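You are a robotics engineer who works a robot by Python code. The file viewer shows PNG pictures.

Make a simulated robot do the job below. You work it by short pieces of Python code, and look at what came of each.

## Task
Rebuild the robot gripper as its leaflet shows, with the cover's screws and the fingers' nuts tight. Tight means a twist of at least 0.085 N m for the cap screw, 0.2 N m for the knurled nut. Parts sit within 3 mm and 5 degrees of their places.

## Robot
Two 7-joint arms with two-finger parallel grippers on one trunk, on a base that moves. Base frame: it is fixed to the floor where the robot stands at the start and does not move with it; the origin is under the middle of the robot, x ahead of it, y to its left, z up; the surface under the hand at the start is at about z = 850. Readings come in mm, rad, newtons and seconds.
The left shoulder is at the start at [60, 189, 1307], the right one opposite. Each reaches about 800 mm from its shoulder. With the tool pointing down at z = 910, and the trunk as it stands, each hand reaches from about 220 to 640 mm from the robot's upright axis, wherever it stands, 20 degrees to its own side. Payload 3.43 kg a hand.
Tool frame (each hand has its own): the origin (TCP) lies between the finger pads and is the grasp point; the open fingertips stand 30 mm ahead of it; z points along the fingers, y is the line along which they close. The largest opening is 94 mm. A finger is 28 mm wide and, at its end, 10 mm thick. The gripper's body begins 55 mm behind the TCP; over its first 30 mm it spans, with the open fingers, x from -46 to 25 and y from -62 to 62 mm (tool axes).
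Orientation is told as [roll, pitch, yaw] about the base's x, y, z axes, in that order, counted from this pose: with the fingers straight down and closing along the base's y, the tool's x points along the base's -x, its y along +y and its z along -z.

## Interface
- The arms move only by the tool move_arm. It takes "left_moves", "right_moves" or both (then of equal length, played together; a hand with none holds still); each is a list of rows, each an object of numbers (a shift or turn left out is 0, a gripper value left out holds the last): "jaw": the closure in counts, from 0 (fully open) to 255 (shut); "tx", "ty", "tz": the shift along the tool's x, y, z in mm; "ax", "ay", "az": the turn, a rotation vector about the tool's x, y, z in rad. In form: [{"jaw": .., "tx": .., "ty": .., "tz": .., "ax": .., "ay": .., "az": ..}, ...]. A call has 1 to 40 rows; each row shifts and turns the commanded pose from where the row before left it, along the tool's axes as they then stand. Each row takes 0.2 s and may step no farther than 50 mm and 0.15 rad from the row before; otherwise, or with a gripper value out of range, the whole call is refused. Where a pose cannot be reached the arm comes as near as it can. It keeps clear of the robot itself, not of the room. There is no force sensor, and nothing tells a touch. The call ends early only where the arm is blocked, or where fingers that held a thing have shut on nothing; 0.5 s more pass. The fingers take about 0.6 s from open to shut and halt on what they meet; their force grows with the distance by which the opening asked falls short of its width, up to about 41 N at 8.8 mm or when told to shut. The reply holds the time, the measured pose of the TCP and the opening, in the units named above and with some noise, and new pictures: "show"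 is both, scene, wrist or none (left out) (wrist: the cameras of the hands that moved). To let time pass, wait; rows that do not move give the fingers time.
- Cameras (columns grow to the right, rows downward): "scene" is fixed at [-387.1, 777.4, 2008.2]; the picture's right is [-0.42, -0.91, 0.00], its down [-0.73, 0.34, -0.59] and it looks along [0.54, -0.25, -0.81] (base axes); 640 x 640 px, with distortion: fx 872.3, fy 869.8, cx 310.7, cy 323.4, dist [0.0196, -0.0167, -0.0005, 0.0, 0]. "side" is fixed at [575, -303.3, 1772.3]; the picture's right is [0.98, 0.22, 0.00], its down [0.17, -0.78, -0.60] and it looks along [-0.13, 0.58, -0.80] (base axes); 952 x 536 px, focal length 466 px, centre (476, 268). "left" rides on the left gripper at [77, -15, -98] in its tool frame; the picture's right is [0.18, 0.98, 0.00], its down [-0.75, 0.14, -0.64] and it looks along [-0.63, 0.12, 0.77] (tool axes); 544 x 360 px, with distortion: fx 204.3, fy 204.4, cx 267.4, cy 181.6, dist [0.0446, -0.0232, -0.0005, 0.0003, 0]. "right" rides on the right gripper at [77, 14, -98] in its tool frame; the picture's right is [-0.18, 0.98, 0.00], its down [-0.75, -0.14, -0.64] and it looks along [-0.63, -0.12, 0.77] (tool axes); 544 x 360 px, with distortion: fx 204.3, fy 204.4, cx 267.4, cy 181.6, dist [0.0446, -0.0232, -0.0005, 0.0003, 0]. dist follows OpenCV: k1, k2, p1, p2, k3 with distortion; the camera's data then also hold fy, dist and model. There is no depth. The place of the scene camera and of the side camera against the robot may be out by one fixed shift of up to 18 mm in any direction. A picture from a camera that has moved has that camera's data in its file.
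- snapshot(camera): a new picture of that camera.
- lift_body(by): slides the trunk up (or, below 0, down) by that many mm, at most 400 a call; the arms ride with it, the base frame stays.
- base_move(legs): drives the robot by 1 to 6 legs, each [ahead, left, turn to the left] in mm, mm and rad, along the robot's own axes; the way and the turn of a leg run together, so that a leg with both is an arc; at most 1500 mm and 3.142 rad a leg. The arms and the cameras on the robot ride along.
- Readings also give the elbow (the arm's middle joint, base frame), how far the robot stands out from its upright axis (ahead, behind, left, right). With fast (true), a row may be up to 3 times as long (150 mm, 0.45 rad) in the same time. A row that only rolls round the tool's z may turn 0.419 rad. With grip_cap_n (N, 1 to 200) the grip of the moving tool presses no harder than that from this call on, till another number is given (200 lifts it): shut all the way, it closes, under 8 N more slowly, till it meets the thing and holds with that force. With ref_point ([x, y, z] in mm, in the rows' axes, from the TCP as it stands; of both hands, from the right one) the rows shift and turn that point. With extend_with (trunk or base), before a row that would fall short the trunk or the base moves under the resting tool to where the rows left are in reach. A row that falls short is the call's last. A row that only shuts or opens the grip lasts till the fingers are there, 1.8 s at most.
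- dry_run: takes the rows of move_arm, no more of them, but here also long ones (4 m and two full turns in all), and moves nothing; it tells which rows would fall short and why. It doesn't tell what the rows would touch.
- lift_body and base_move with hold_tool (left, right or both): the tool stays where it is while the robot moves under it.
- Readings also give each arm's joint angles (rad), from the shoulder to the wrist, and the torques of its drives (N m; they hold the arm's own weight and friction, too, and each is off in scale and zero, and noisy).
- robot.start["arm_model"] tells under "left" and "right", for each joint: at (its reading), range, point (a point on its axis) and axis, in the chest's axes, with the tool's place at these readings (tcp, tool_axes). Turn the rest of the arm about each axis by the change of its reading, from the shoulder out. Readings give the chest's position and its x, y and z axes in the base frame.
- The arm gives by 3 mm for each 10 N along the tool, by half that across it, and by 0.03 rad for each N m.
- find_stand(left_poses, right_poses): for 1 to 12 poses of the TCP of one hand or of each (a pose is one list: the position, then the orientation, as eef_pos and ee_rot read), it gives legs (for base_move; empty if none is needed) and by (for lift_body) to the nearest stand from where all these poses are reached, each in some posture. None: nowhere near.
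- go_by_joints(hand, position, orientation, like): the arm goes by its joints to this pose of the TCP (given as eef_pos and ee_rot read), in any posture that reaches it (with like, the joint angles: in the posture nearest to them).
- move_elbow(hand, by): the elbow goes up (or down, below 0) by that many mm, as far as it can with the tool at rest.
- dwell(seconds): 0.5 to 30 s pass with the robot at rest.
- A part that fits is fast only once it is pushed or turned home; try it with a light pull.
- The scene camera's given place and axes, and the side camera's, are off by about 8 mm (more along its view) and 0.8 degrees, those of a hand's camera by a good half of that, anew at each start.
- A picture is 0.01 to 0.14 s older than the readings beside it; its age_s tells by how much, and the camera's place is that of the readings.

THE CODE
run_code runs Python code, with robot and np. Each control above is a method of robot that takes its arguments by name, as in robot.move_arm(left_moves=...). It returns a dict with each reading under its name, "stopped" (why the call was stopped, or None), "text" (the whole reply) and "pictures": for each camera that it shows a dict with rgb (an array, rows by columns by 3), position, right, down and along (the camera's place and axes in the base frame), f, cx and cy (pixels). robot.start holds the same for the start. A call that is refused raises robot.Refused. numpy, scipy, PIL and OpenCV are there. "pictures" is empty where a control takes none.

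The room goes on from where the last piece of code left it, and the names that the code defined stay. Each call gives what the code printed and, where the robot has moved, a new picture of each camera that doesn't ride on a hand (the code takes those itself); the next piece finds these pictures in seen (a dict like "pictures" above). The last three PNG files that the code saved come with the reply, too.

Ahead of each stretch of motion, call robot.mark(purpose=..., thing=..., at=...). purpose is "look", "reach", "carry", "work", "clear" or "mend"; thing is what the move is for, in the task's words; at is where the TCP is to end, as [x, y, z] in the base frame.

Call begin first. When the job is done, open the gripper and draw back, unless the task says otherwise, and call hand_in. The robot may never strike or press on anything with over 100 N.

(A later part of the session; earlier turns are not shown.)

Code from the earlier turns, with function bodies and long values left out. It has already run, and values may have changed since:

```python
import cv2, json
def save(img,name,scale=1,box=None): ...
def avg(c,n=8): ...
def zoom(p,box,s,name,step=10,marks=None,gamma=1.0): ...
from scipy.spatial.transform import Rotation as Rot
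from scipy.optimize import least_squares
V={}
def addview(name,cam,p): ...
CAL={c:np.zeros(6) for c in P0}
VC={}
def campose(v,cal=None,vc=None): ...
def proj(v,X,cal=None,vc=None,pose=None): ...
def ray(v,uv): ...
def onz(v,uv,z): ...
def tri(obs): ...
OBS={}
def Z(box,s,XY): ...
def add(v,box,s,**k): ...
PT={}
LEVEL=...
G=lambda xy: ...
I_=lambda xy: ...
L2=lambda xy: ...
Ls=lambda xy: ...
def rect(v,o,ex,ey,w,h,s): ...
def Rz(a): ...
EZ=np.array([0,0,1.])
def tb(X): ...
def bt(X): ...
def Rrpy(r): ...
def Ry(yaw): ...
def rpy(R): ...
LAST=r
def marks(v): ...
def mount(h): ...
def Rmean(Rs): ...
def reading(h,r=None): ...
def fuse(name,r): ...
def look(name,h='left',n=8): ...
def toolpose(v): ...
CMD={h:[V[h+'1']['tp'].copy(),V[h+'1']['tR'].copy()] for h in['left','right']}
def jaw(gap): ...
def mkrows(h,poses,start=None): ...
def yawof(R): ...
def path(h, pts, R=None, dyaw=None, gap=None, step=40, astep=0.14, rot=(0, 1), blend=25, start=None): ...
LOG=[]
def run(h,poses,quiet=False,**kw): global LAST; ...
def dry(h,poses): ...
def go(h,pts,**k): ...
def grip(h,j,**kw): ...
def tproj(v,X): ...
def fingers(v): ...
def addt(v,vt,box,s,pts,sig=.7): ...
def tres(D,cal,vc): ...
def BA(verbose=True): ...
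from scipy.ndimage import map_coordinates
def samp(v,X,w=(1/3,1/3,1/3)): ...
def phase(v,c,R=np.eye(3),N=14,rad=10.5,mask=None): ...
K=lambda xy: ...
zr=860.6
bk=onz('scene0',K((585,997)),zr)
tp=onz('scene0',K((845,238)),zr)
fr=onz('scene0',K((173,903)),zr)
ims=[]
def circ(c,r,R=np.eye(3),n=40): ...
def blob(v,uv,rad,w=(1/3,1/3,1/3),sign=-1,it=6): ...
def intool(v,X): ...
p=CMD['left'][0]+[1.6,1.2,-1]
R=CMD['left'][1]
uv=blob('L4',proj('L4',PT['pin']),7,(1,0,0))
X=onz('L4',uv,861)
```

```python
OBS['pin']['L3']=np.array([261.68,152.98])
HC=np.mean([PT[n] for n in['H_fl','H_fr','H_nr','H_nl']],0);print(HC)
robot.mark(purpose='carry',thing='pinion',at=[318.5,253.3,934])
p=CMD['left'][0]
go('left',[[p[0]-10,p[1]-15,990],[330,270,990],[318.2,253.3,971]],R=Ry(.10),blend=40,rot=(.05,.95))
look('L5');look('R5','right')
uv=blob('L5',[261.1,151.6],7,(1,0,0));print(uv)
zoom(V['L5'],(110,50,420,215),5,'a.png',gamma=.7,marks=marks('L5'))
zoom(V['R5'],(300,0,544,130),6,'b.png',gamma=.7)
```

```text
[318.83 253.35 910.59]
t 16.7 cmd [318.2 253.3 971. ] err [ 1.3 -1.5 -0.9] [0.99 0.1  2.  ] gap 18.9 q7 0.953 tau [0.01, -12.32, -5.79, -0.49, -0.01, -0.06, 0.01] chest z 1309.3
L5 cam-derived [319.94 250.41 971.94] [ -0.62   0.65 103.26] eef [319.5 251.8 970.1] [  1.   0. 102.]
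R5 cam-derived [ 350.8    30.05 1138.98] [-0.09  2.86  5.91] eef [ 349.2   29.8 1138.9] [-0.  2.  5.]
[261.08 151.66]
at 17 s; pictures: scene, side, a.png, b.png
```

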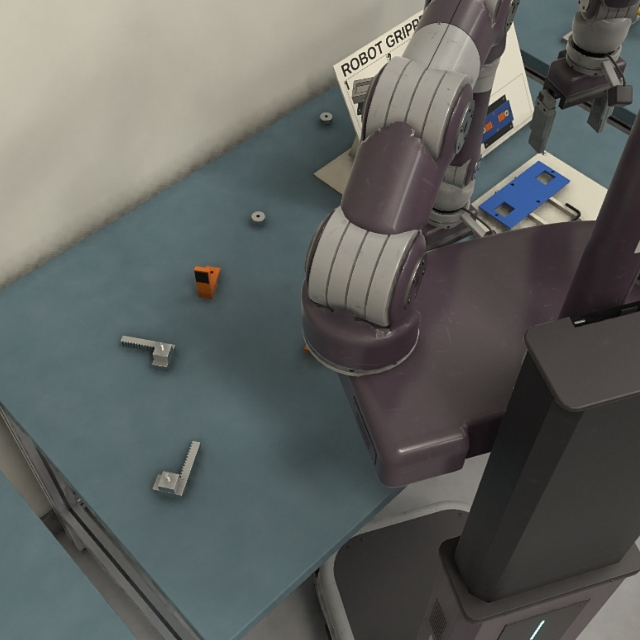

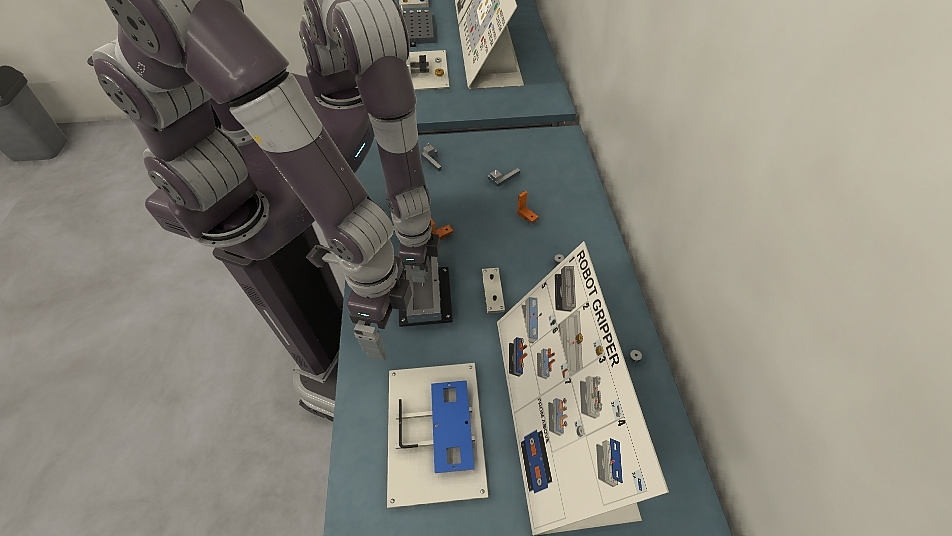

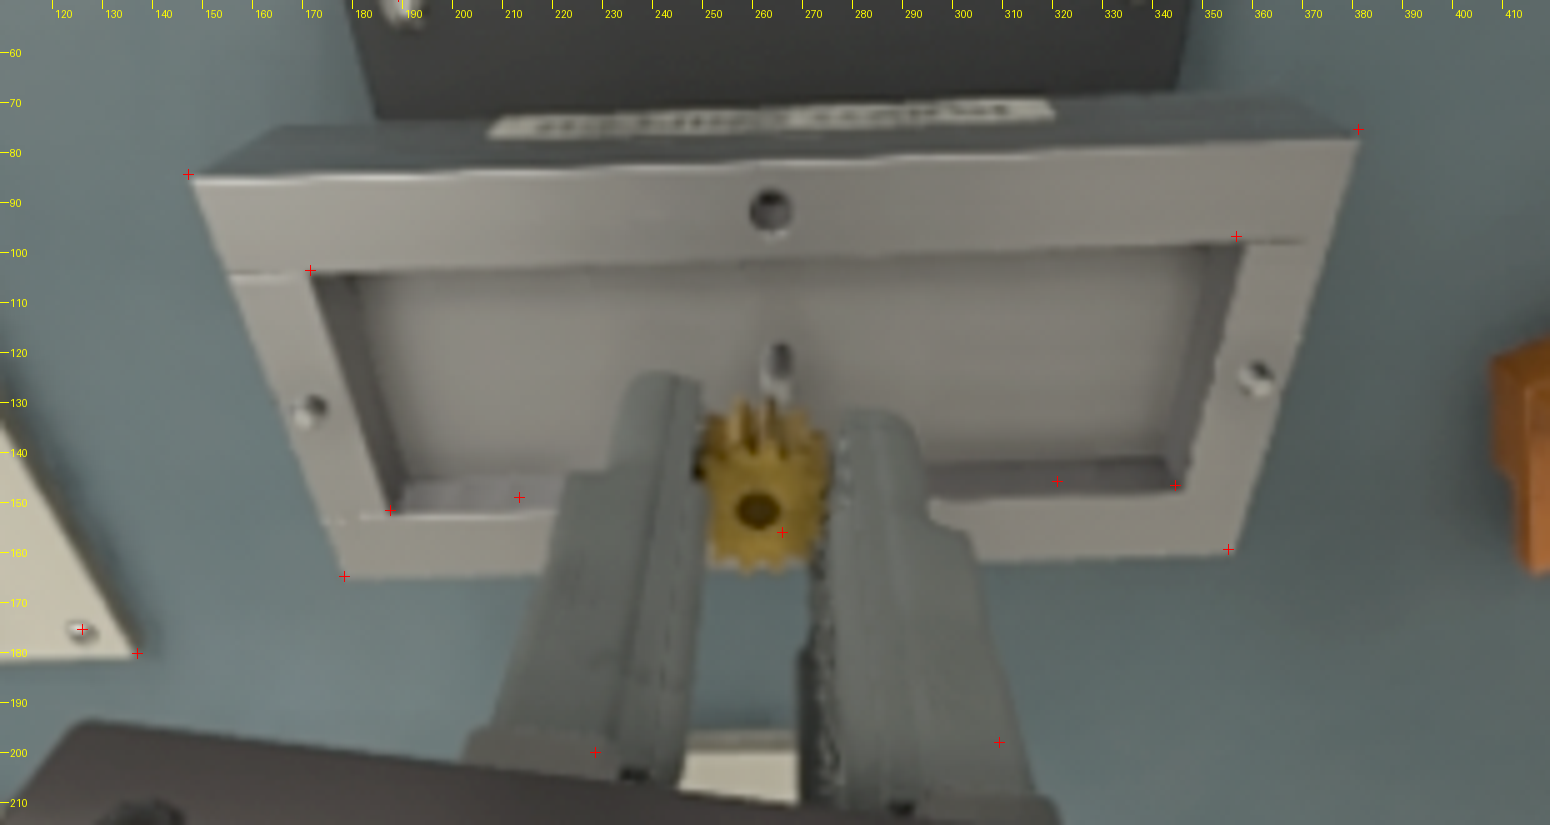

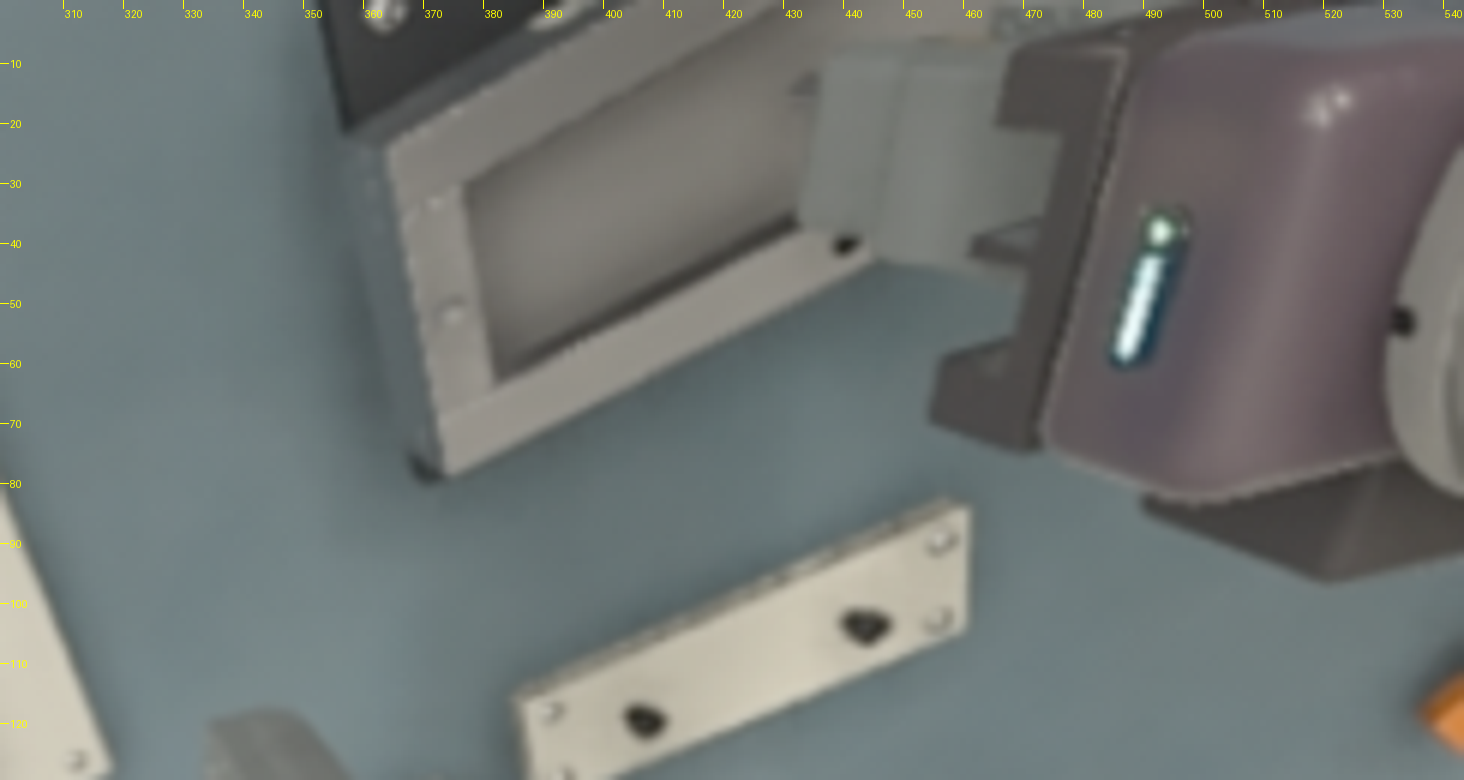

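```python
add('L5',(110,50),5,H_nr=(188,178),H_nl=(1361,138),H_fl=(1235,554),H_fr=(346,580),I_nr=(310,275),I_nl=(1245,241),I_fl=(1185,490),I_fr=(391,515),hole_n=(771,211),T_fl=(140,658))
BA(['pin','H_fl','H_nr','hole_n','hole_f'])
def dd(a,b): return np.linalg.norm(PT[a]-PT[b])
for k in 'HITSC': print(k,dd(k+'_nl',k+'_nr'),dd(k+'_fl',k+'_fr'),dd(k+'_nl',k+'_fl'),dd(k+'_nr',k+'_fr'),np.mean([PT[k+s] for s in['_nl','_nr','_fl','_fr']],0),np.arctan2(*((PT[k+'_nl']-PT[k+'_nr']+PT[k+'_fl']-PT[k+'_fr'])[:2]*[-1,1])))
print(tres(None,CAL,VC).reshape(-1,2).T)
```

```text
scene [-11.94  17.44  17.46] [0.08 0.27 0.17] sd [2.7  3.28 1.72] [0.13 0.11 0.07]
side [-0.42  2.89 11.18] [ 0.03 -0.43  0.02] sd [3.1  2.97 1.95] [0.15 0.16 0.11]
left [ 4.26  3.43 -2.51] [-0.34  0.11  0.15] sd [0.34 0.38 0.6 ] [0.11 0.09 0.08]
right [-0.68  0.88 -0.02] [-0.14  0.34  0.3 ] sd [0.49 0.57 0.75] [0.16 0.13 0.11]
   left0 [ 0.27  0.31 -0.16] [-0.48  0.94  0.47]
   right0 [0.39 0.13 0.02] [-0.18  0.62  0.1 ]
   left1 [ 0.23  0.08 -0.39] [ 0.02 -0.1  -0.43]
   L2 [-0.51 -0.55 -0.03] [ 0.47 -0.42 -0.08]
   L3 [-0.11  0.02 -0.  ] [-0.01 -0.1  -0.01]
   L5 [-0.18 -0.32  0.27] [ 0.3  -0.4   0.05]
H_fl [326.27 345.35 911.46] sd [0.52 0.49 0.71] scene0:0.2 side0:0.2 left0:0.1 L5:0.1
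H_nr [311.31 161.86 911.46] sd [0.56 0.53 0.72] scene0:0.2 side0:0.2 right0:0.1 L5:0.1
hole_f [346.24 262.75 911.47] sd [0.56 0.53 0.72] scene0:0.2 side0:0.1 left0:0.1 right0:0.1
hole_n [291.27 244.43 911.46] sd [0.54 0.5  0.72] scene0:0.2 L5:0.1
pin [595.24 679.3  862.17] sd [0.76 0.53 1.23] scene0:0.0 side0:0.1 L2:0.1 left1:0.3 L3:0.0
H 169.3492758862528 169.64964193166693 71.53583344583943 71.98520245131142 [318.92 253.57 911.46] 0.3190362587130977
I 143.58693290499048 144.15917042911138 43.36419270548799 43.33349091368685 [318.64 253.62 911.47] 0.32101840813464516
T 259.50251431338614 260.41471425799676 179.3528970576832 178.92416495364813 [425.73 -37.57 854.69] 0.31943893938586676
S 120.47341864663903 120.4142344992093 40.27034174509595 40.70679404262982 [470.47 304.04 858.27] 0.31881180977056683
C 169.35366425086215 169.21538102763176 71.36497431495714 71.36908354879654 [456.97 -26.06 868.42] 0.31853455294604505
[[ 1.07 -0.84 -2.11  0.64  1.02 -0.21 -0.63 -0.28 -0.48 -0.52  0.04 -0.54 -0.16 -0.18 -0.52 -0.94]
 [-0.29 -0.54 -0.13  0.01  0.62 -0.16  0.82  0.48 -0.73 -1.1  -0.47 -1.75 -1.26 -0.71  0.72 -0.27]]
at 17 s; pictures: none, as the robot has not moved
```

```python
TH=0.3195;U=Rz(TH)[:,0];W=Rz(TH)[:,1]
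HC=np.array([318.8,253.6,911.3])
def hw(X): return HC+np.asarray(X,float)@Rz(TH).T
def wh(X): return (np.asarray(X,float)-HC)@Rz(TH)
def boxpts(x,y,z): return np.array([[a,b,c] for a in x for b in y for c in z],float)
def gmask(v,tool=(),world=(),dil=3):
    m=np.zeros(V[v]['rgb'].shape[:2],np.uint8);g=V[v]['gap']/2
    H=[]
    for s in(-1,1):
        H+=[boxpts((-15,15),(s*(g-2),s*(g+11)),(5,30)),boxpts((-15,15),(s*(g-2),s*(g+18)),(-45,8)),boxpts((-17,17),(s*(g-2),s*(g+22)),(-55,-35))]
    H+=[boxpts((-25,26),(-62,62),(-75,-38))]+list(tool)
    for h in H: cv2.fillConvexPoly(m,cv2.convexHull(np.round(tproj(v,h)).astype(np.int32)),1)
    for h in world: cv2.fillConvexPoly(m,cv2.convexHull(np.round(proj(v,h)).astype(np.int32)),1)
    m=cv2.dilate(m,np.ones((2*dil+1,2*dil+1),np.uint8));m[:3]=1;m[-3:]=1;m[:,:3]=1;m[:,-3:]=1
    return m
def rectsegs(a,b,z=0,c=(0,0)):
    C=[np.array([c[0]+s*a,c[1]+t*b,z],float) for s,t in[(-1,-1),(-1,1),(1,1),(1,-1)]]
    return [(C[i],C[(i+1)%4]) for i in range(4)]
def edges(v,segs,tf,mask=None,rng=2.5,ds=2.,thr=2.5):
    I=V[v]['rgb'].astype(np.float32);out=[];t=np.arange(-rng-1,rng+1.01,.125)
    for k,(A,B) in enumerate(segs):
        L=np.linalg.norm(B-A)
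        for s in np.arange(1.8,L-1.7,ds):
            X=A+(B-A)*s/L;uv=proj(v,tf(X));d=proj(v,tf(X+(B-A)/L))-uv;d/=np.linalg.norm(d);n=np.array([-d[1],d[0]])
            if not(2<uv[0]<I.shape[1]-3 and 2<uv[1]<I.shape[0]-3): continue
            if mask is not None and mask[int(round(uv[1])),int(round(uv[0]))]: continue
            Q=(uv+t[None,:,None]*n+np.array([-1.,0,1])[:,None,None]*d).astype(np.float32)
            pr=cv2.remap(I,Q[...,0],Q[...,1],cv2.INTER_CUBIC,borderMode=cv2.BORDER_REPLICATE).mean(0)
            g=np.linalg.norm(pr[16:]-pr[:-16],axis=1)/2;tt=t[8:-8];i=np.argmax(g)
            if i==0 or i==len(g)-1 or g[i]<thr: continue
            w=np.clip(g-.8*g[i],0,None)*(abs(tt-tt[i])<1.2)
            out.append((X,n,uv+n*(w*tt).sum()/w.sum(),g[i],k))
    return [np.array(x) for x in zip(*out)]
HSEG=rectsegs(35.8,84.8)+rectsegs(21.7,71.9)
def loc(v,segs=None,tf=hw,mask=None,show=None,box=None,s=4,rngs=(4,2,1.5),pts=()):
    segs=HSEG if segs is None else segs
    for rng in rngs:
        X,n,uv,g,k=edges(v,segs,tf,mask,rng);Xw=tf(X)
        def res(e): return np.concatenate([((proj(v,Xw,vc={v:e})-uv)*n).sum(1)/.5*np.minimum(1,g/8),e/[.6,.6,.6,.0012,.0012,.0012]]+[(proj(v,a,vc={v:e})-b)/.15 for a,b in pts])
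        VC[v]=least_squares(res,VC.get(v,np.zeros(6)),x_scale=[1,1,1,.003,.003,.003],loss='soft_l1').x
    r=((proj(v,Xw)-uv)*n).sum(1)
    print(v,'vc',VC[v][:3],VC[v][3:]*1000,'| seg res',' '.join('%d:%.2f(%d)'%(j,np.median(r[k==j]),(k==j).sum()) for j in np.unique(k)))
    p,R=toolpose(v);c=V[v].get('cmd')
    if c: print('  true-cmd',p-c[0],Rot.from_matrix(R@c[1].T).as_rotvec()*1000,'tcp in housing',wh(p),'yaw rel',yawof(R)-TH)
    if show:
        box=box or (int(max(0,uv[:,0].min()-15)),int(max(0,uv[:,1].min()-15)),int(uv[:,0].max()+15),int(uv[:,1].max()+15))
        zoom(V[v],box,s,show,gamma=.7,marks=[proj(v,tf(np.linspace(a,b,8))) for a,b in segs])
    return p,R
PINT=np.vstack([circ([-1,0,23],12),circ([-1,0,35],12)])
p,R=loc('L5',mask=gmask('L5',[PINT]),show='a.png',s=5)
def tray(v,uv,z):
    o,d=ray(v,uv);p,R=toolpose(v);o=(o-p)@R;d=d@R;return o+d*(z-o[2])/d[2]
for z in(22,23,24): x=tray('L5',[261.08,151.66],z);print(x,wh(p+R@(x+[0,0,11])))
print('floor',[wh(tri([('L5',Z((110,50),5,(1165,457))),])) if 0 else wh(onz('L5',Z((110,50),5,(1165,457)),z)) for z in(899,900,901)])
```

```text
L5 vc [-0.05 -0.06  0.58] [ 1.4  -0.   -1.73] | seg res 0:-0.17(84) 1:-0.16(35) 2:0.08(19) 3:-0.18(33) 4:0.28(71) 5:0.46(20) 6:0.35(23) 7:0.36(20)
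  true-cmd [ 1.71 -2.19 -0.57] [-1.31  1.37  3.96] tcp in housing [ 0.27 -2.72 59.13] yaw rel -0.21554579460416695
[ 0.11  0.03 22.  ] [ 0.12 -2.69 26.13]
[-0.51  0.11 23.  ] [ 0.74 -2.74 25.13]
[-1.13  0.2  24.  ] [ 1.36 -2.8  24.13]
floor [array([ 21.69,  72.42, -12.3 ]), array([ 21.12,  72.02, -11.3 ]), array([ 20.55,  71.63, -10.3 ])]
at 17 s; pictures: a.png
```

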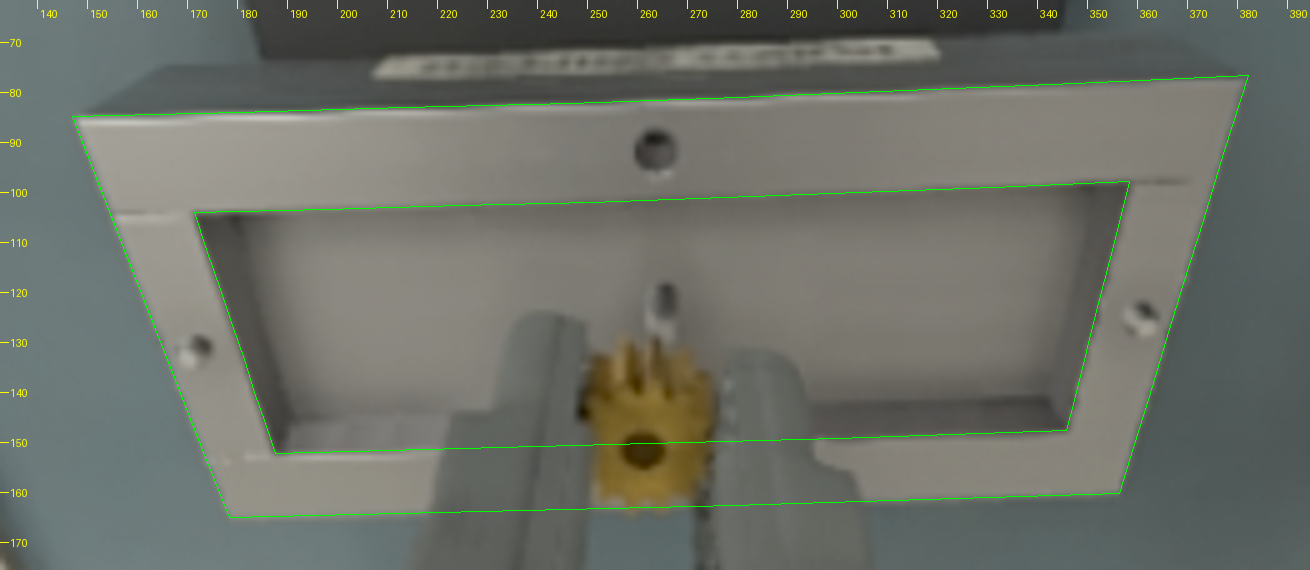

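```python
HSEG=rectsegs(35.8,84.8)+rectsegs(22.0,72.2)
def rel(h,d,**k): return go(h,[CMD[h][0]+Rz(TH)@np.array(d,float)],**k)
rel('left',[-.6,2.7,-22],step=12)
look('L6');p,R=loc('L6',mask=gmask('L6',[PINT]),show='a.png',s=5)
x=tray('L6',blob('L6',[261.1,151.6],7,(1,0,0)),22.8);print(x,wh(p+R@(x+[0,0,11])))
```

```text
t 17.5 cmd [316.78 255.67 949.  ] err [ 1.22 -0.87 -0.1 ] [0.99 0.1  2.  ] gap 18.9 q7 0.953 tau [-0.37, -12.45, -5.82, -0.49, 0.02, -0.07, -0.04] chest z 1309.3
L6 cam-derived [317.98 252.41 949.12] [ -0.14   1.   103.94] eef [318.  254.8 948.9] [  1.   0. 102.]
L6 vc [ 0.42  0.21 -0.32] [ 0.43  0.35 -0.84] | seg res 0:-0.01(84) 1:-0.06(35) 2:0.10(17) 3:-0.10(23) 4:-0.04(71) 5:0.09(21) 6:0.09(13) 7:0.10(18)
  true-cmd [ 1.   -1.65  0.35] [-0.    0.87  3.84] tcp in housing [-0.84  0.72 38.05] yaw rel -0.21566389825601012
[-0.37  0.   22.8 ] [-0.5   0.66  4.25]
at 17 s; pictures: scene, side, a.png
```

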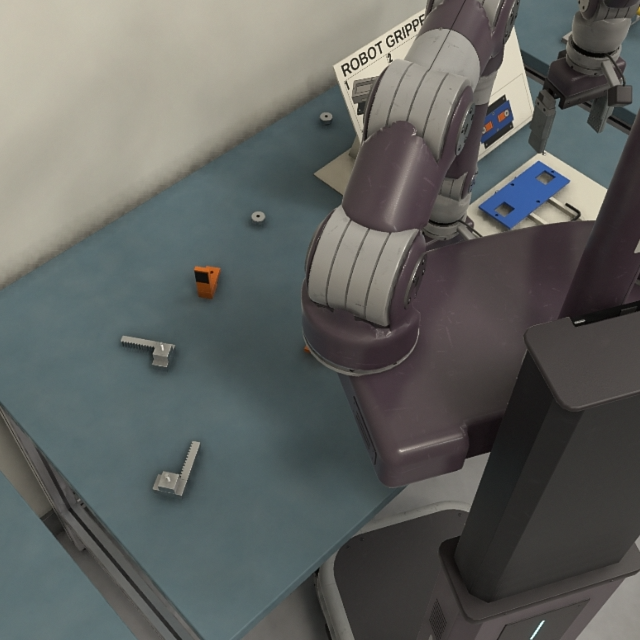

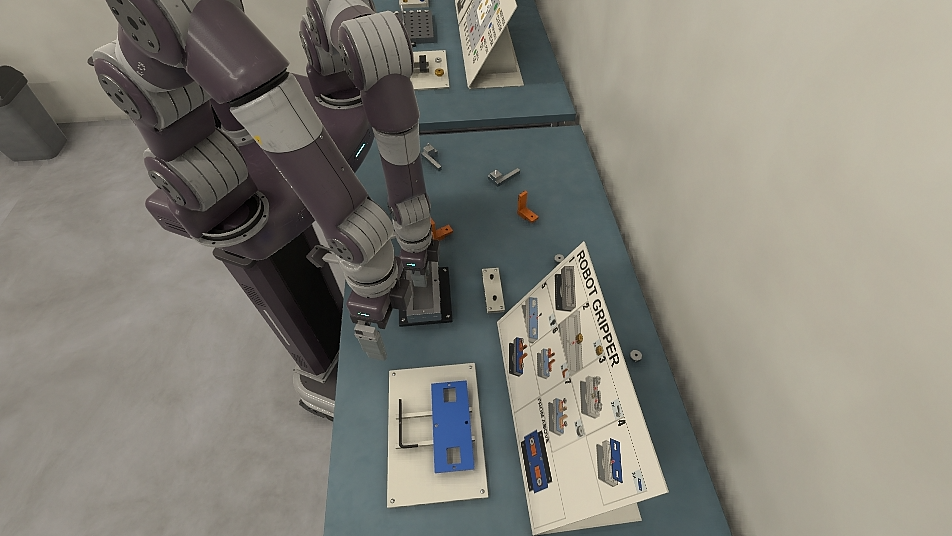

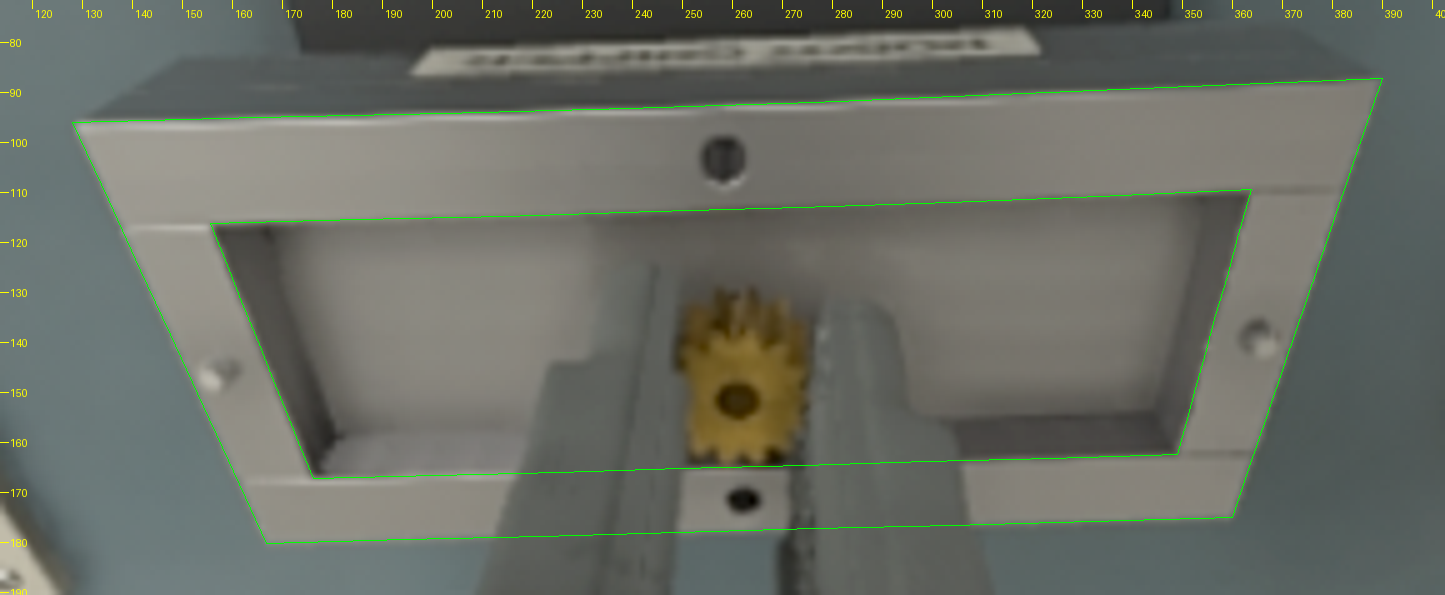

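```python
def steps(h,ds,**kw):
    p,R=CMD[h];ps=[]
    for d in ds:
        p=p+Rz(TH)@np.array(d[:3],float)
        if len(d)>3: R=Rz(d[3])@R
        ps.append((p,R,None))
    return run(h,ps,**kw)
steps('left',[[.5,-.55,-3],[0,0,-3.5],[0,0,-3.5]])
look('L7');p,R=loc('L7',mask=gmask('L7',[PINT]),show='a.png',s=5)
uv=blob('L7',[261.1,151.6],7,(1,0,0));x=tray('L7',uv,22.8);print(uv,x,wh(p+R@(x+[0,0,11])))
```

```text
t 18.4 cmd [317.43 255.31 939.  ] err [-0.03 -2.21  1.2 ] [-0.89 -1.1   2.  ] gap 18.9 q7 0.946 tau [-0.15, -11.01, -4.58, 0.62, -0.13, 0.47, 0.09] chest z 1309.3
L7 cam-derived [317.94 254.28 938.92] [ -0.82  -2.98 101.27] eef [317.4 253.1 940.2] [ -1.  -1. 102.]
L7 vc [-0.06  0.25  0.76] [ 0.61  0.17 -1.77] | seg res 0:0.02(84) 1:-0.09(35) 2:0.13(10) 3:-0.03(19) 4:-0.02(68) 5:0.10(21) 6:0.15(14) 7:0.14(14)
  true-cmd [ 0.85 -1.49  0.09] [-1.85 -1.77  3.1 ] tcp in housing [-0.42  0.37 27.79] yaw rel -0.216400960123058
[261.1  151.67] [-0.4   0.11 22.8 ] [ 0.03  0.32 -6.01]
at 18 s; pictures: scene, side, a.png
```

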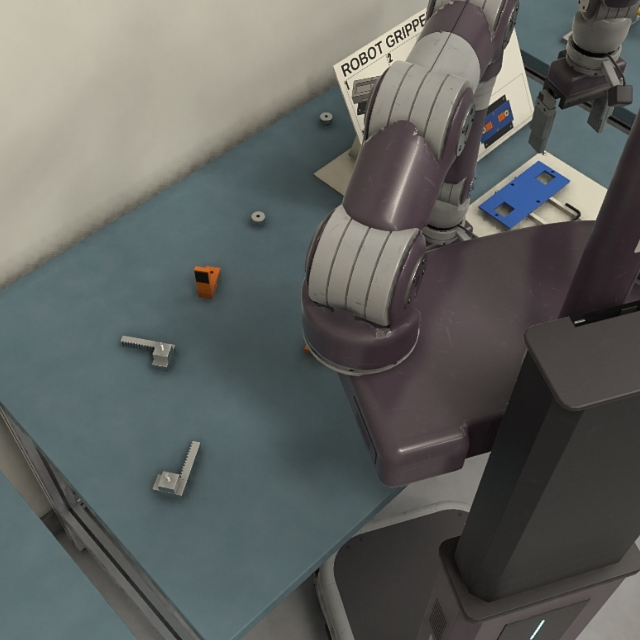

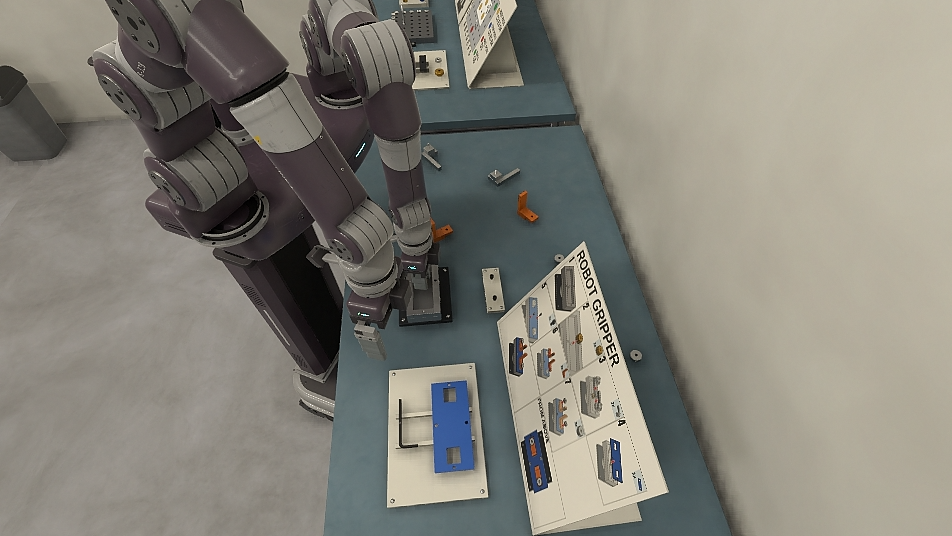

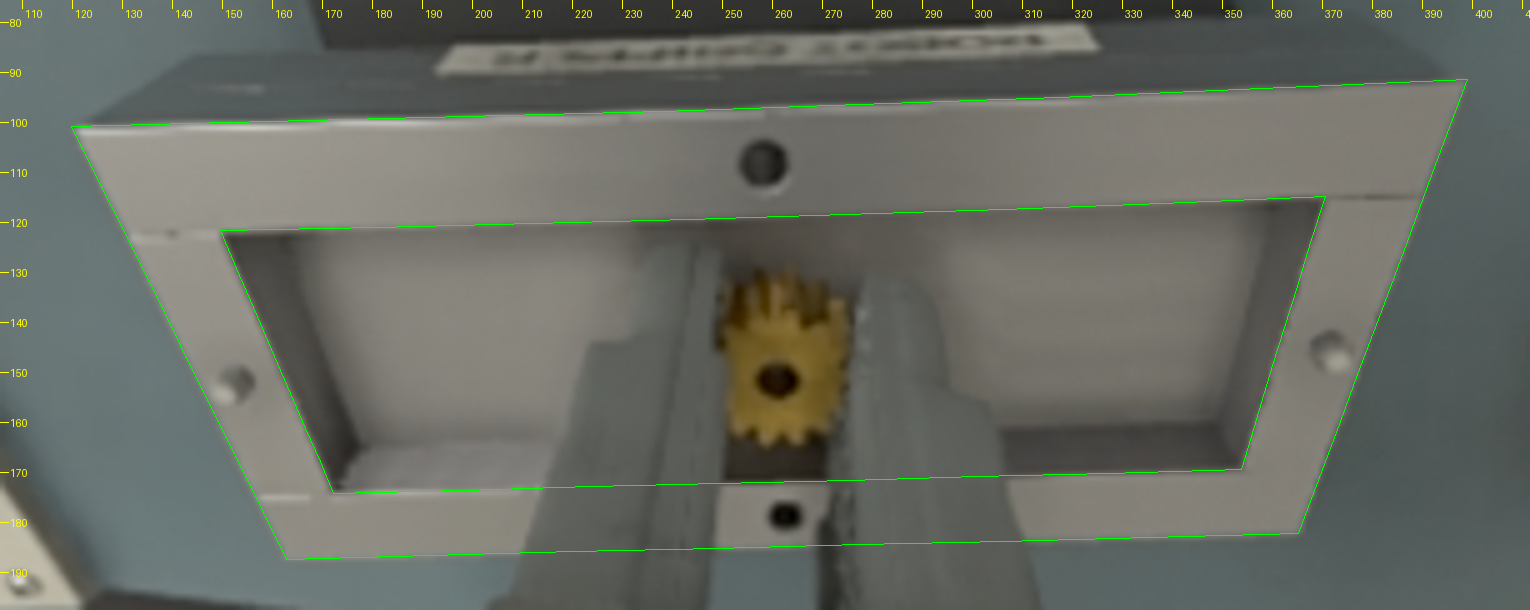

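```python
AM=robot.start['arm_model']
def fk(h,q):
    m=AM[h];R=np.eye(3);t=np.zeros(3);ax=[];pt=[]
    for i in range(7):
        a=np.array(m['axis'][i]);p=np.array(m['point'][i]);ax.append(R@a);pt.append(R@p+t)
        Ri=Rot.from_rotvec(a/np.linalg.norm(a)*(q[i]-m['at'][i])).as_matrix();t=R@(p-Ri@p)+t;R=R@Ri
    return R@np.array(m['tcp'])+t,R@np.array(m['tool_axes']).T,np.array(ax),np.array(pt)
def force(h,r,r0):
    # outside force on the fingertips (housing axes), from the change of the drive torques
    p,R,ax,pt=fk(h,r[h+'_joint angles']);tip=p+R[:,2]*30
    J=np.cross(ax,(tip-pt)/1000);dt=np.array(r[h+'_joint torques'])-np.array(r0[h+'_joint torques']);w=1/np.array([.2,.25,.15,.15,.07,.07,.05])
    F=np.linalg.lstsq(J*w[:,None],-dt*w,rcond=None)[0]
    return (np.array(r['chest axes']).T@F)@Rz(TH)
F0=LOG[-2][2];print(force('left',LAST,F0))
robot.mark(purpose='work',thing='pinion',at=[318,254,932])
steps('left',[[0,0,-4],[0,0,-4]]);print(force('left',LAST,F0))
look('L8');p,R=loc('L8',mask=gmask('L8',[PINT]),show='a.png',s=5)
uv=blob('L8',[261.1,151.6],7,(1,0,0));x=tray('L8',[261.1,151.66],22.8);print(uv,x,wh(p+R@(x+[0,0,11])))
```

```text
[ 0.26 -2.24  1.34]
t 18.9 cmd [317.43 255.31 931.  ] err [ 0.97 -1.11  2.  ] [-0.89 -1.1   2.  ] gap 18.9 q7 0.939 tau [-2.05, -8.69, -3.38, 0.12, -0.39, 0.2, 0.14] chest z 1309.5
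[ 5.29  1.32 10.65]
L8 cam-derived [318.52 254.38 933.87] [ -1.29  -1.21 103.38] eef [318.4 254.2 933. ] [ -1.  -1. 102.]
L8 vc [-0.42 -0.21  0.  ] [ 0.66  0.23 -0.99] | seg res 0:0.03(84) 1:-0.07(35) 3:-0.16(18) 4:-0.05(63) 5:0.22(21) 6:0.08(13) 7:0.18(12)
  true-cmd [ 0.93 -1.47  2.25] [-1.66 -0.71  3.59] tcp in housing [-0.34  0.37 21.95] yaw rel -0.21590549075553933
[261.94 151.64] [-0.38  0.12 22.8 ] [  0.06   0.34 -11.85]
at 19 s; pictures: scene, side, a.png
```

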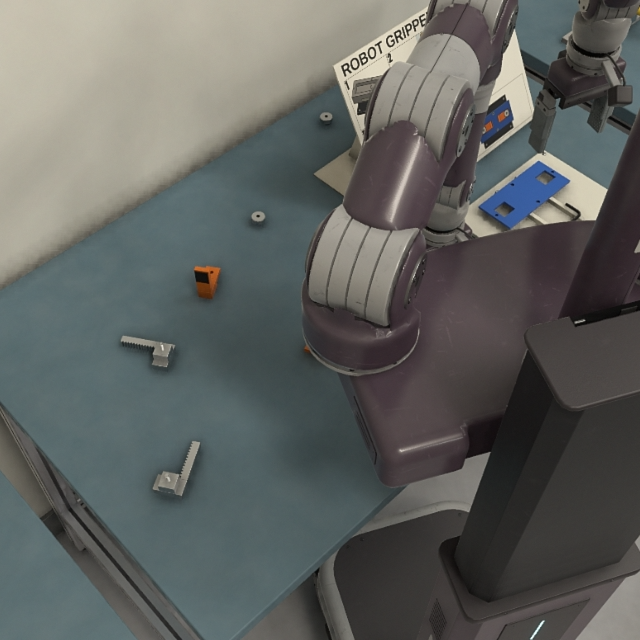

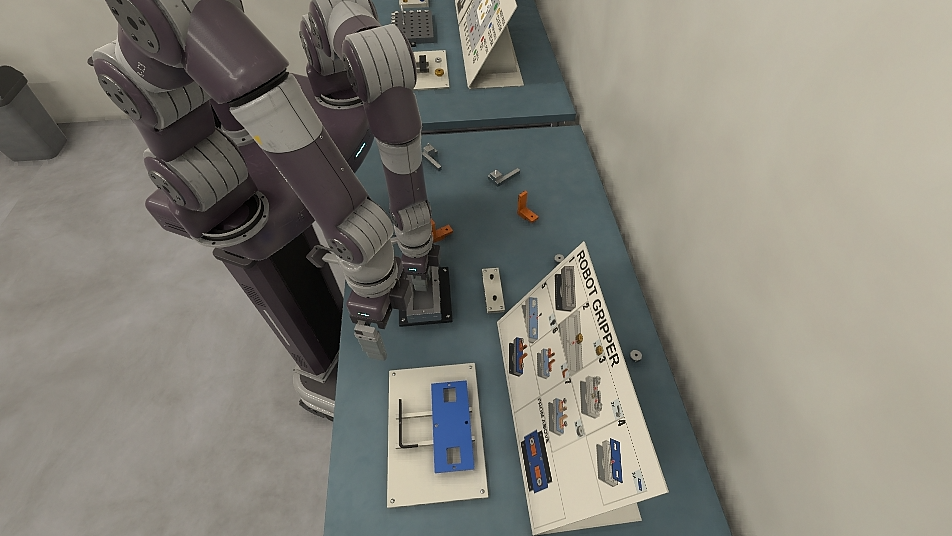

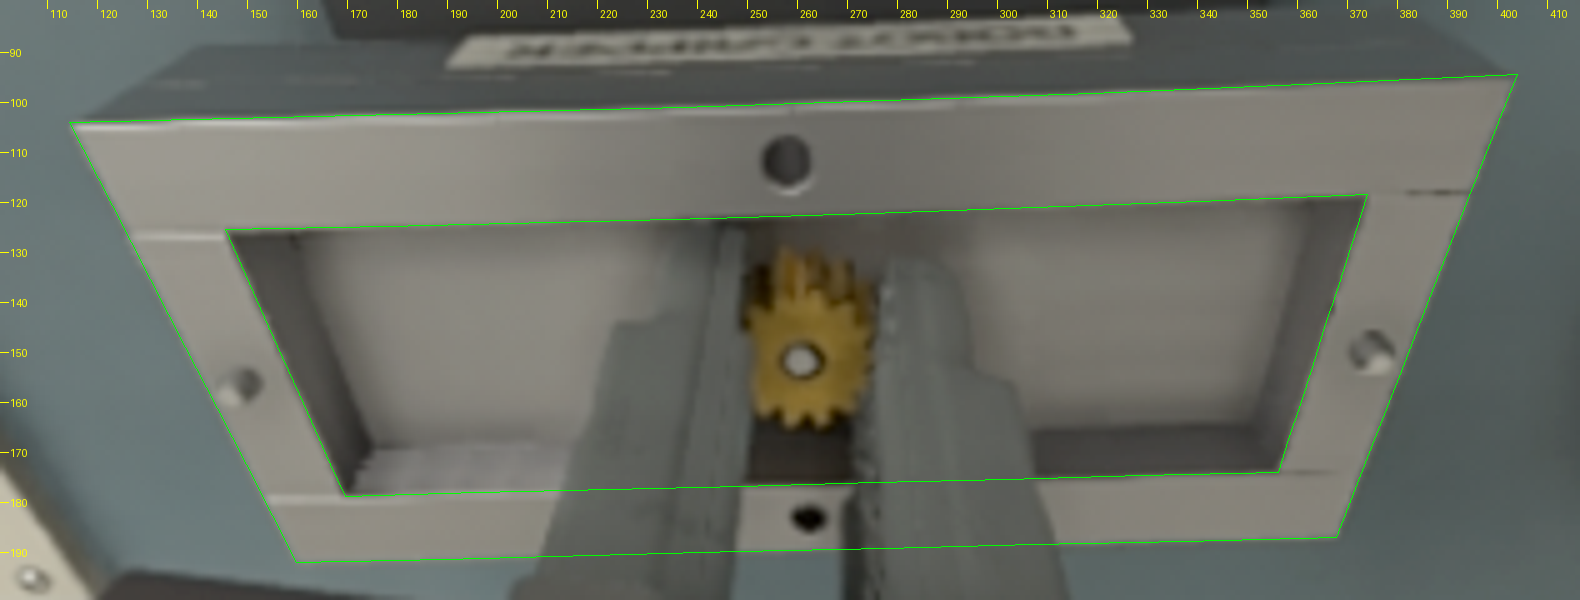

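```python
robot.mark(purpose='clear',thing='pinion',at=[318,255,975])
grip('left',jaw(29))
b,t=PT['r1back'],PT['r1tip'];d=(t-b)/np.linalg.norm(t-b);S1=b+12*d+21.4*np.cross(EZ,d);a1=np.arctan2(d[1],d[0]);print(S1,a1)
p=CMD['left'][0]
go('left',[[p[0],p[1],975]],step=25)
look('L9',n=4)
robot.mark(purpose='reach',thing='rack',at=[S1[0],S1[1],895])
go('left',[[p[0]+10,p[1]+50,990],[S1[0],S1[1]-15,975],[S1[0],S1[1],930]],R=Ry(a1-np.pi),gap=44,blend=40)
look('L10')
loc('L9',mask=gmask('L9'),show='b.png')
zoom(V['L10'],(130,0,400,220),6,'a.png',gamma=.7,marks=marks('L10'))
```

```text
t 19.8 cmd [317.43 255.31 931.  ] err [-0.73  0.09 -0.3 ] [0.99 0.1  2.  ] gap 28.9 q7 0.951 tau [0.14, -13.11, -5.47, -0.34, -0.13, -0.11, -0.02] chest z 1309.3
[403.03 671.71 861.4 ] 0.9259025728035262
t 20.6 cmd [317.43 255.31 975.  ] err [-2.23  0.39 -0.4 ] [-0.89 -1.1   1.  ] gap 28.9 q7 0.956 tau [0.15, -11.7, -6.3, -0.96, 0.05, -0.01, -0.05] chest z 1309.3
L9 cam-derived [316.04 252.31 975.18] [ -2.71  -0.19 103.15] eef [315.2 255.7 974.6] [ -1.  -1. 101.]
t 24.4 cmd [403.03 671.71 930.  ] err [-3.53  1.09 -0.2 ] [-1.78  7.6  -2.32] gap 43.9 q7 -2.396 tau [-1.2, -12.43, -5.63, -0.77, -0.05, -0.11, 0.04] chest z 1310.0
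L10 cam-derived [400.32 670.88 930.48] [   -4.87    -4.47 -2214.51] eef [399.5 672.8 929.8] [   -5.    -6. -2218.]
L9 vc [ 0.28  0.61 -0.68] [ 0.35  0.18 -1.07] | seg res 0:0.06(84) 1:-0.05(35) 2:0.13(24) 3:-0.08(32) 4:-0.07(71) 5:0.07(21) 6:-0.04(26) 7:0.13(21)
  true-cmd [-1.9  -1.02  0.77] [-2.41 -0.6   3.01] tcp in housing [-2.89  1.69 64.47] yaw rel -0.21648853069399512
at 24 s; pictures: scene, side, b.png, a.png
```

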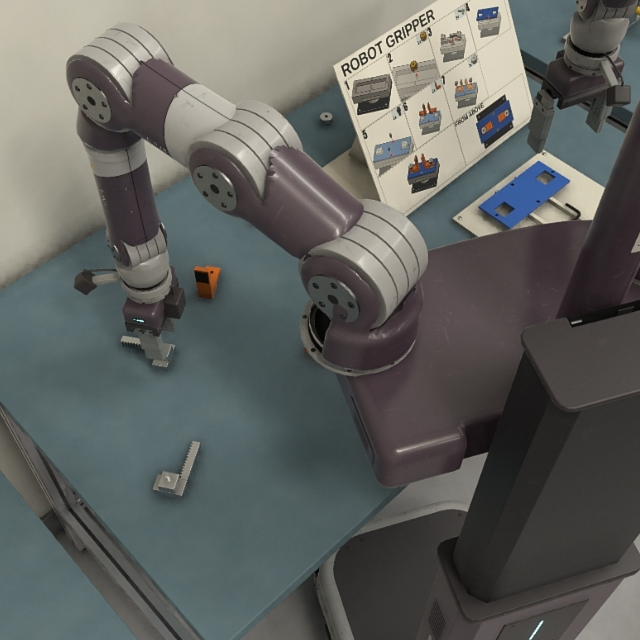

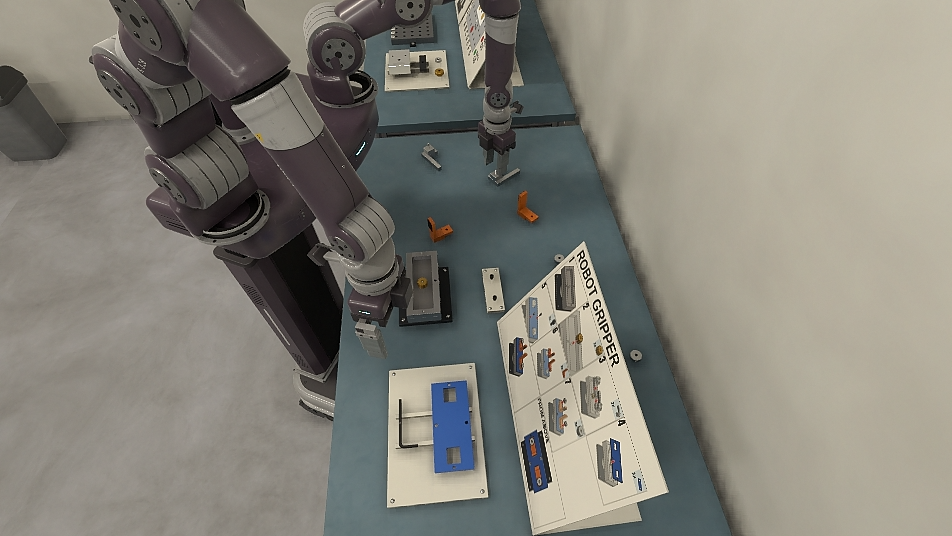

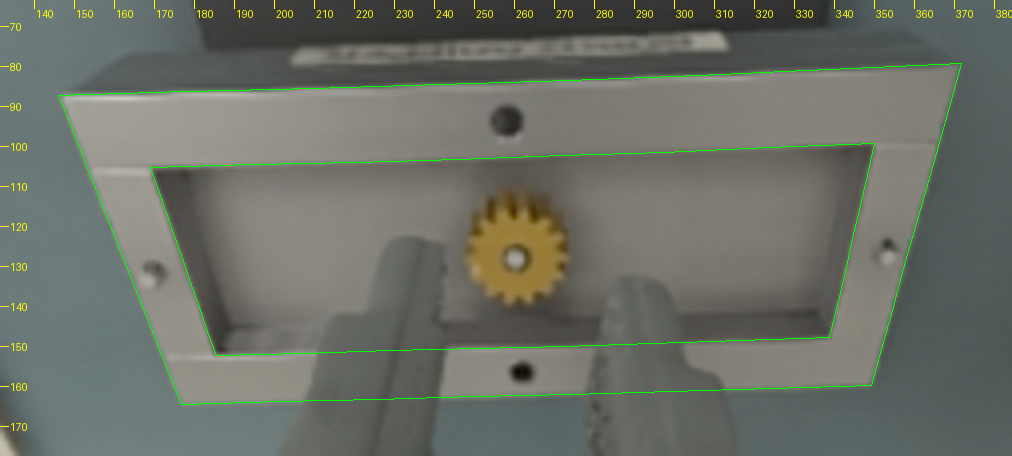

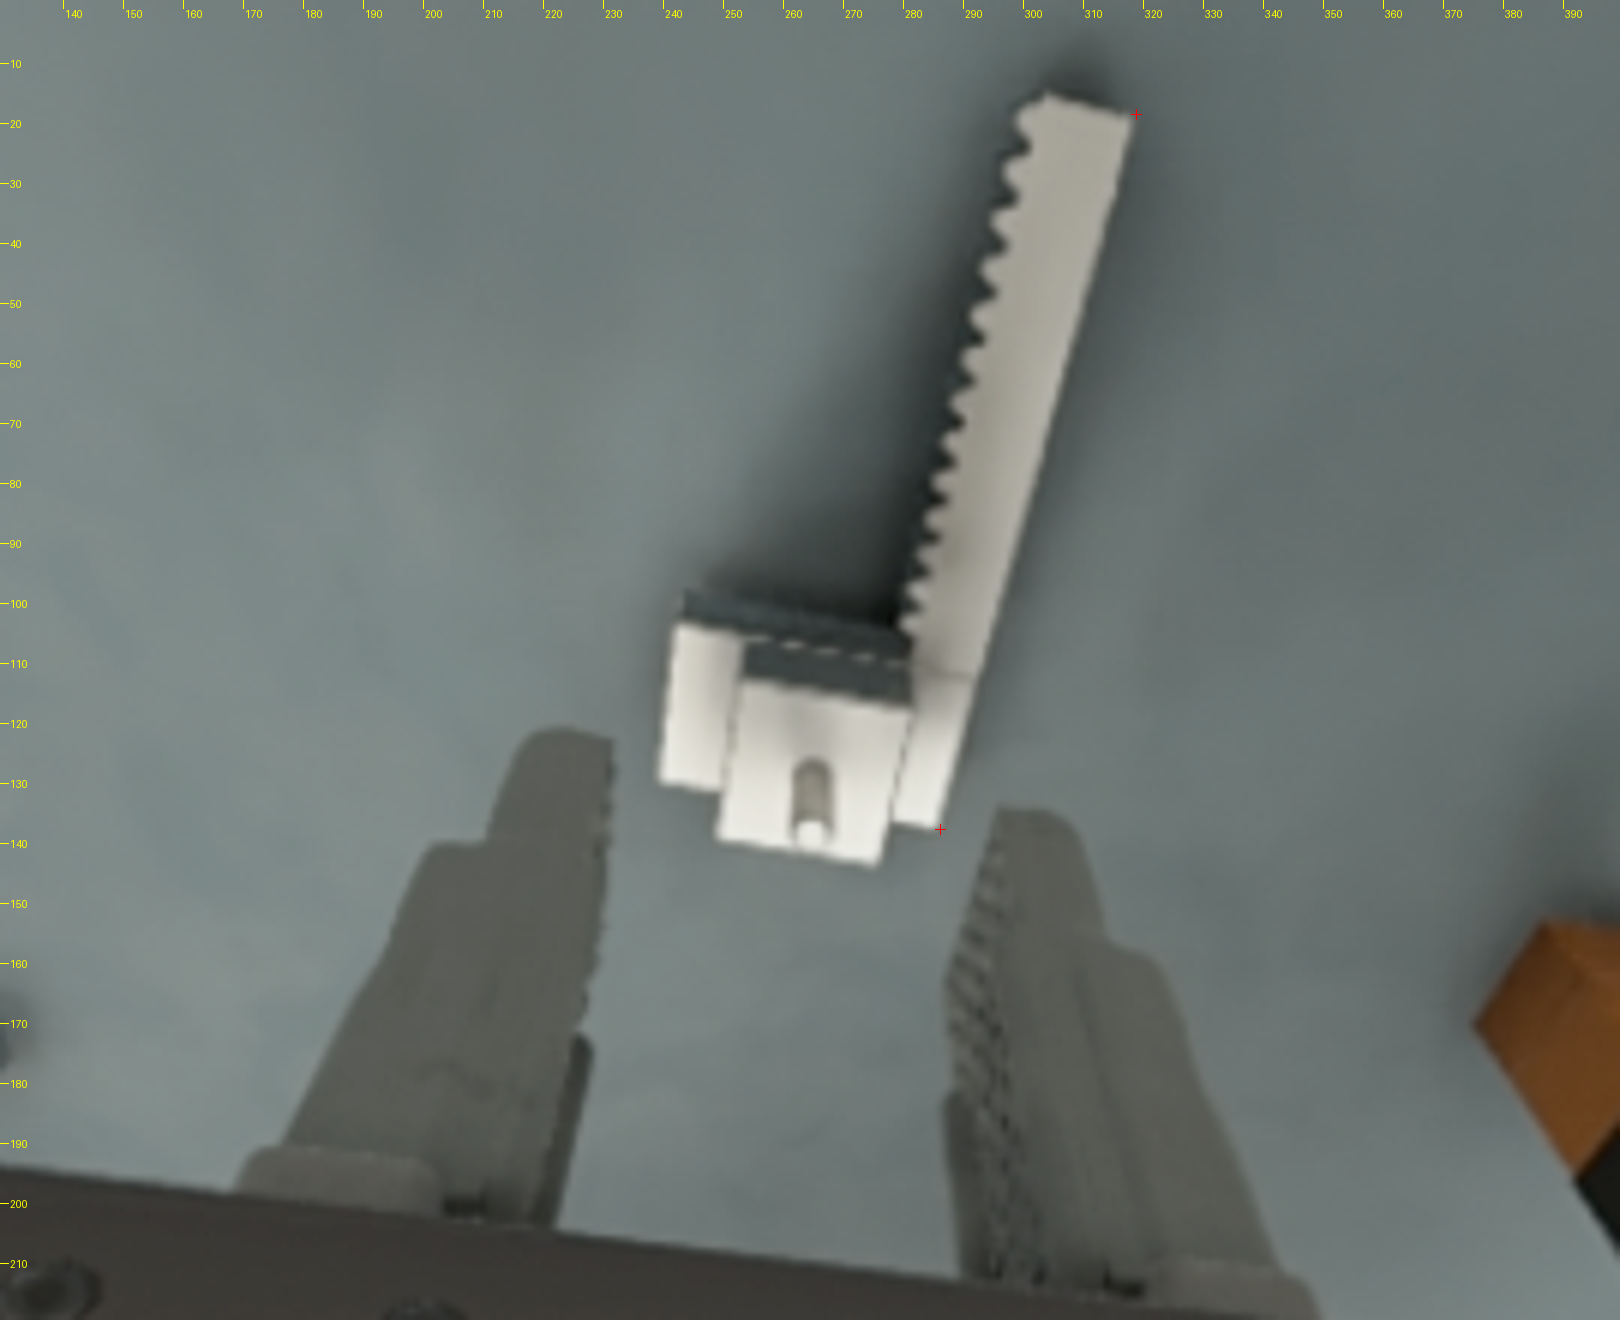

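```python
add('L10',(130,0),6,r1tip=(1134,117),r1back=(937,828),r1a=(658,781),r1b=(677,622),r1c=(716,838),r1d=(877,866),r1e=(742,679),r1s=(811,834))
add('scene0',(105,250),10,r1a=(621,1171),r1b=(469,1145),r1c=(627,1068),r1d=(665,948),r1e=(476,1044),r1s=(563,930))
add('side0',(410,135),8,r1d=(688,347),r1s=(686,284))
LEVEL[6]=['r1tip','r1back','r1a','r1b'];LEVEL.append(['r1c','r1d','r1e'])
CAL1={c:CAL[c].copy() for c in CAL}
BA(['r1tip','r1back','r1a','r1b','r1c','r1d','r1e','r1s','H_fl','H_nr'])
print(dd('r1back','r1a'),dd('r1a','r1b'),dd('r1c','r1d'),dd('r1c','r1e'),dd('r1tip','r1back'))
b,t=PT['r1back'],PT['r1tip'];d=(t-b)/np.linalg.norm(t-b);S1=b+12*d+21.4*np.cross(EZ,d);a1=np.arctan2(d[1],d[0]);print(S1,a1)
print('pinion phase rel',phase('L9',hw([0,0,-1]),Rz(TH)))
```

```text
scene [-11.67  18.78  17.74] [0.14 0.27 0.16] sd [2.61 3.2  1.6 ] [0.13 0.1  0.07]
side [ 0.46  4.15 10.93] [ 0.1  -0.48  0.03] sd [3.05 2.82 1.91] [0.14 0.15 0.11]
left [ 4.3   3.46 -2.62] [-0.34  0.11  0.14] sd [0.33 0.36 0.55] [0.11 0.09 0.08]
right [-0.7   0.89 -0.11] [-0.15  0.34  0.28] sd [0.49 0.57 0.74] [0.16 0.12 0.1 ]
   left0 [ 0.3   0.3  -0.15] [-0.48  0.93  0.52]
   right0 [ 0.38  0.14 -0.  ] [-0.19  0.61  0.08]
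   left1 [ 0.24  0.05 -0.39] [ 0.08 -0.13 -0.31]
   L2 [-0.46 -0.6  -0.05] [ 0.5  -0.39 -0.07]
   L3 [-0.07 -0.01 -0.  ] [ 0.01 -0.06 -0.01]
   L5 [-0.18 -0.34  0.25] [ 0.32 -0.41  0.02]
   L10 [ 0.16  0.01 -0.05] [-0.03  0.23 -0.13]
H_fl [326.16 345.4  911.48] sd [0.46 0.47 0.64] scene0:0.2 side0:0.2 left0:0.1 L5:0.1
H_nr [311.26 161.83 911.48] sd [0.54 0.53 0.64] scene0:0.2 side0:0.2 right0:0.1 L5:0.1
r1tip [464.74 718.2  861.42] sd [0.47 0.43 0.75] scene0:0.2 left0:0.2 side0:0.4 left1:0.2 L10:0.1
r1back [412.78 649.47 861.41] sd [0.43 0.44 0.74] scene0:0.1 left0:0.2 side0:0.2 left1:0.2 L10:0.2
r1a [378.39 675.31 861.42] sd [0.51 0.48 0.74] L10:0.1 scene0:0.2
r1b [393.05 694.36 861.42] sd [0.49 0.45 0.75] L10:0.1 scene0:0.2
r1c [386.29 669.67 875.92] sd [0.5  0.49 0.76] L10:0.1 scene0:0.2
r1d [405.04 655.82 875.94] sd [0.47 0.51 0.76] L10:0.3 scene0:0.4 side0:0.3
r1e [400.7  688.31 875.92] sd [0.48 0.46 0.76] L10:0.2 scene0:0.4
r1s [402.74 671.66 891.33] sd [0.48 0.5  0.91] L10:0.2 scene0:0.6 side0:0.6
43.01458650993806 24.03482365806057 23.31027702148915 23.561889220934916 86.15335559517003
[402.94 671.95 861.41] 0.9234415337484344
pinion phase rel (np.float64(-0.22370153606079737), np.float64(11.439563142922287))
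at 24 s; pictures: none, as the robot has not moved
```

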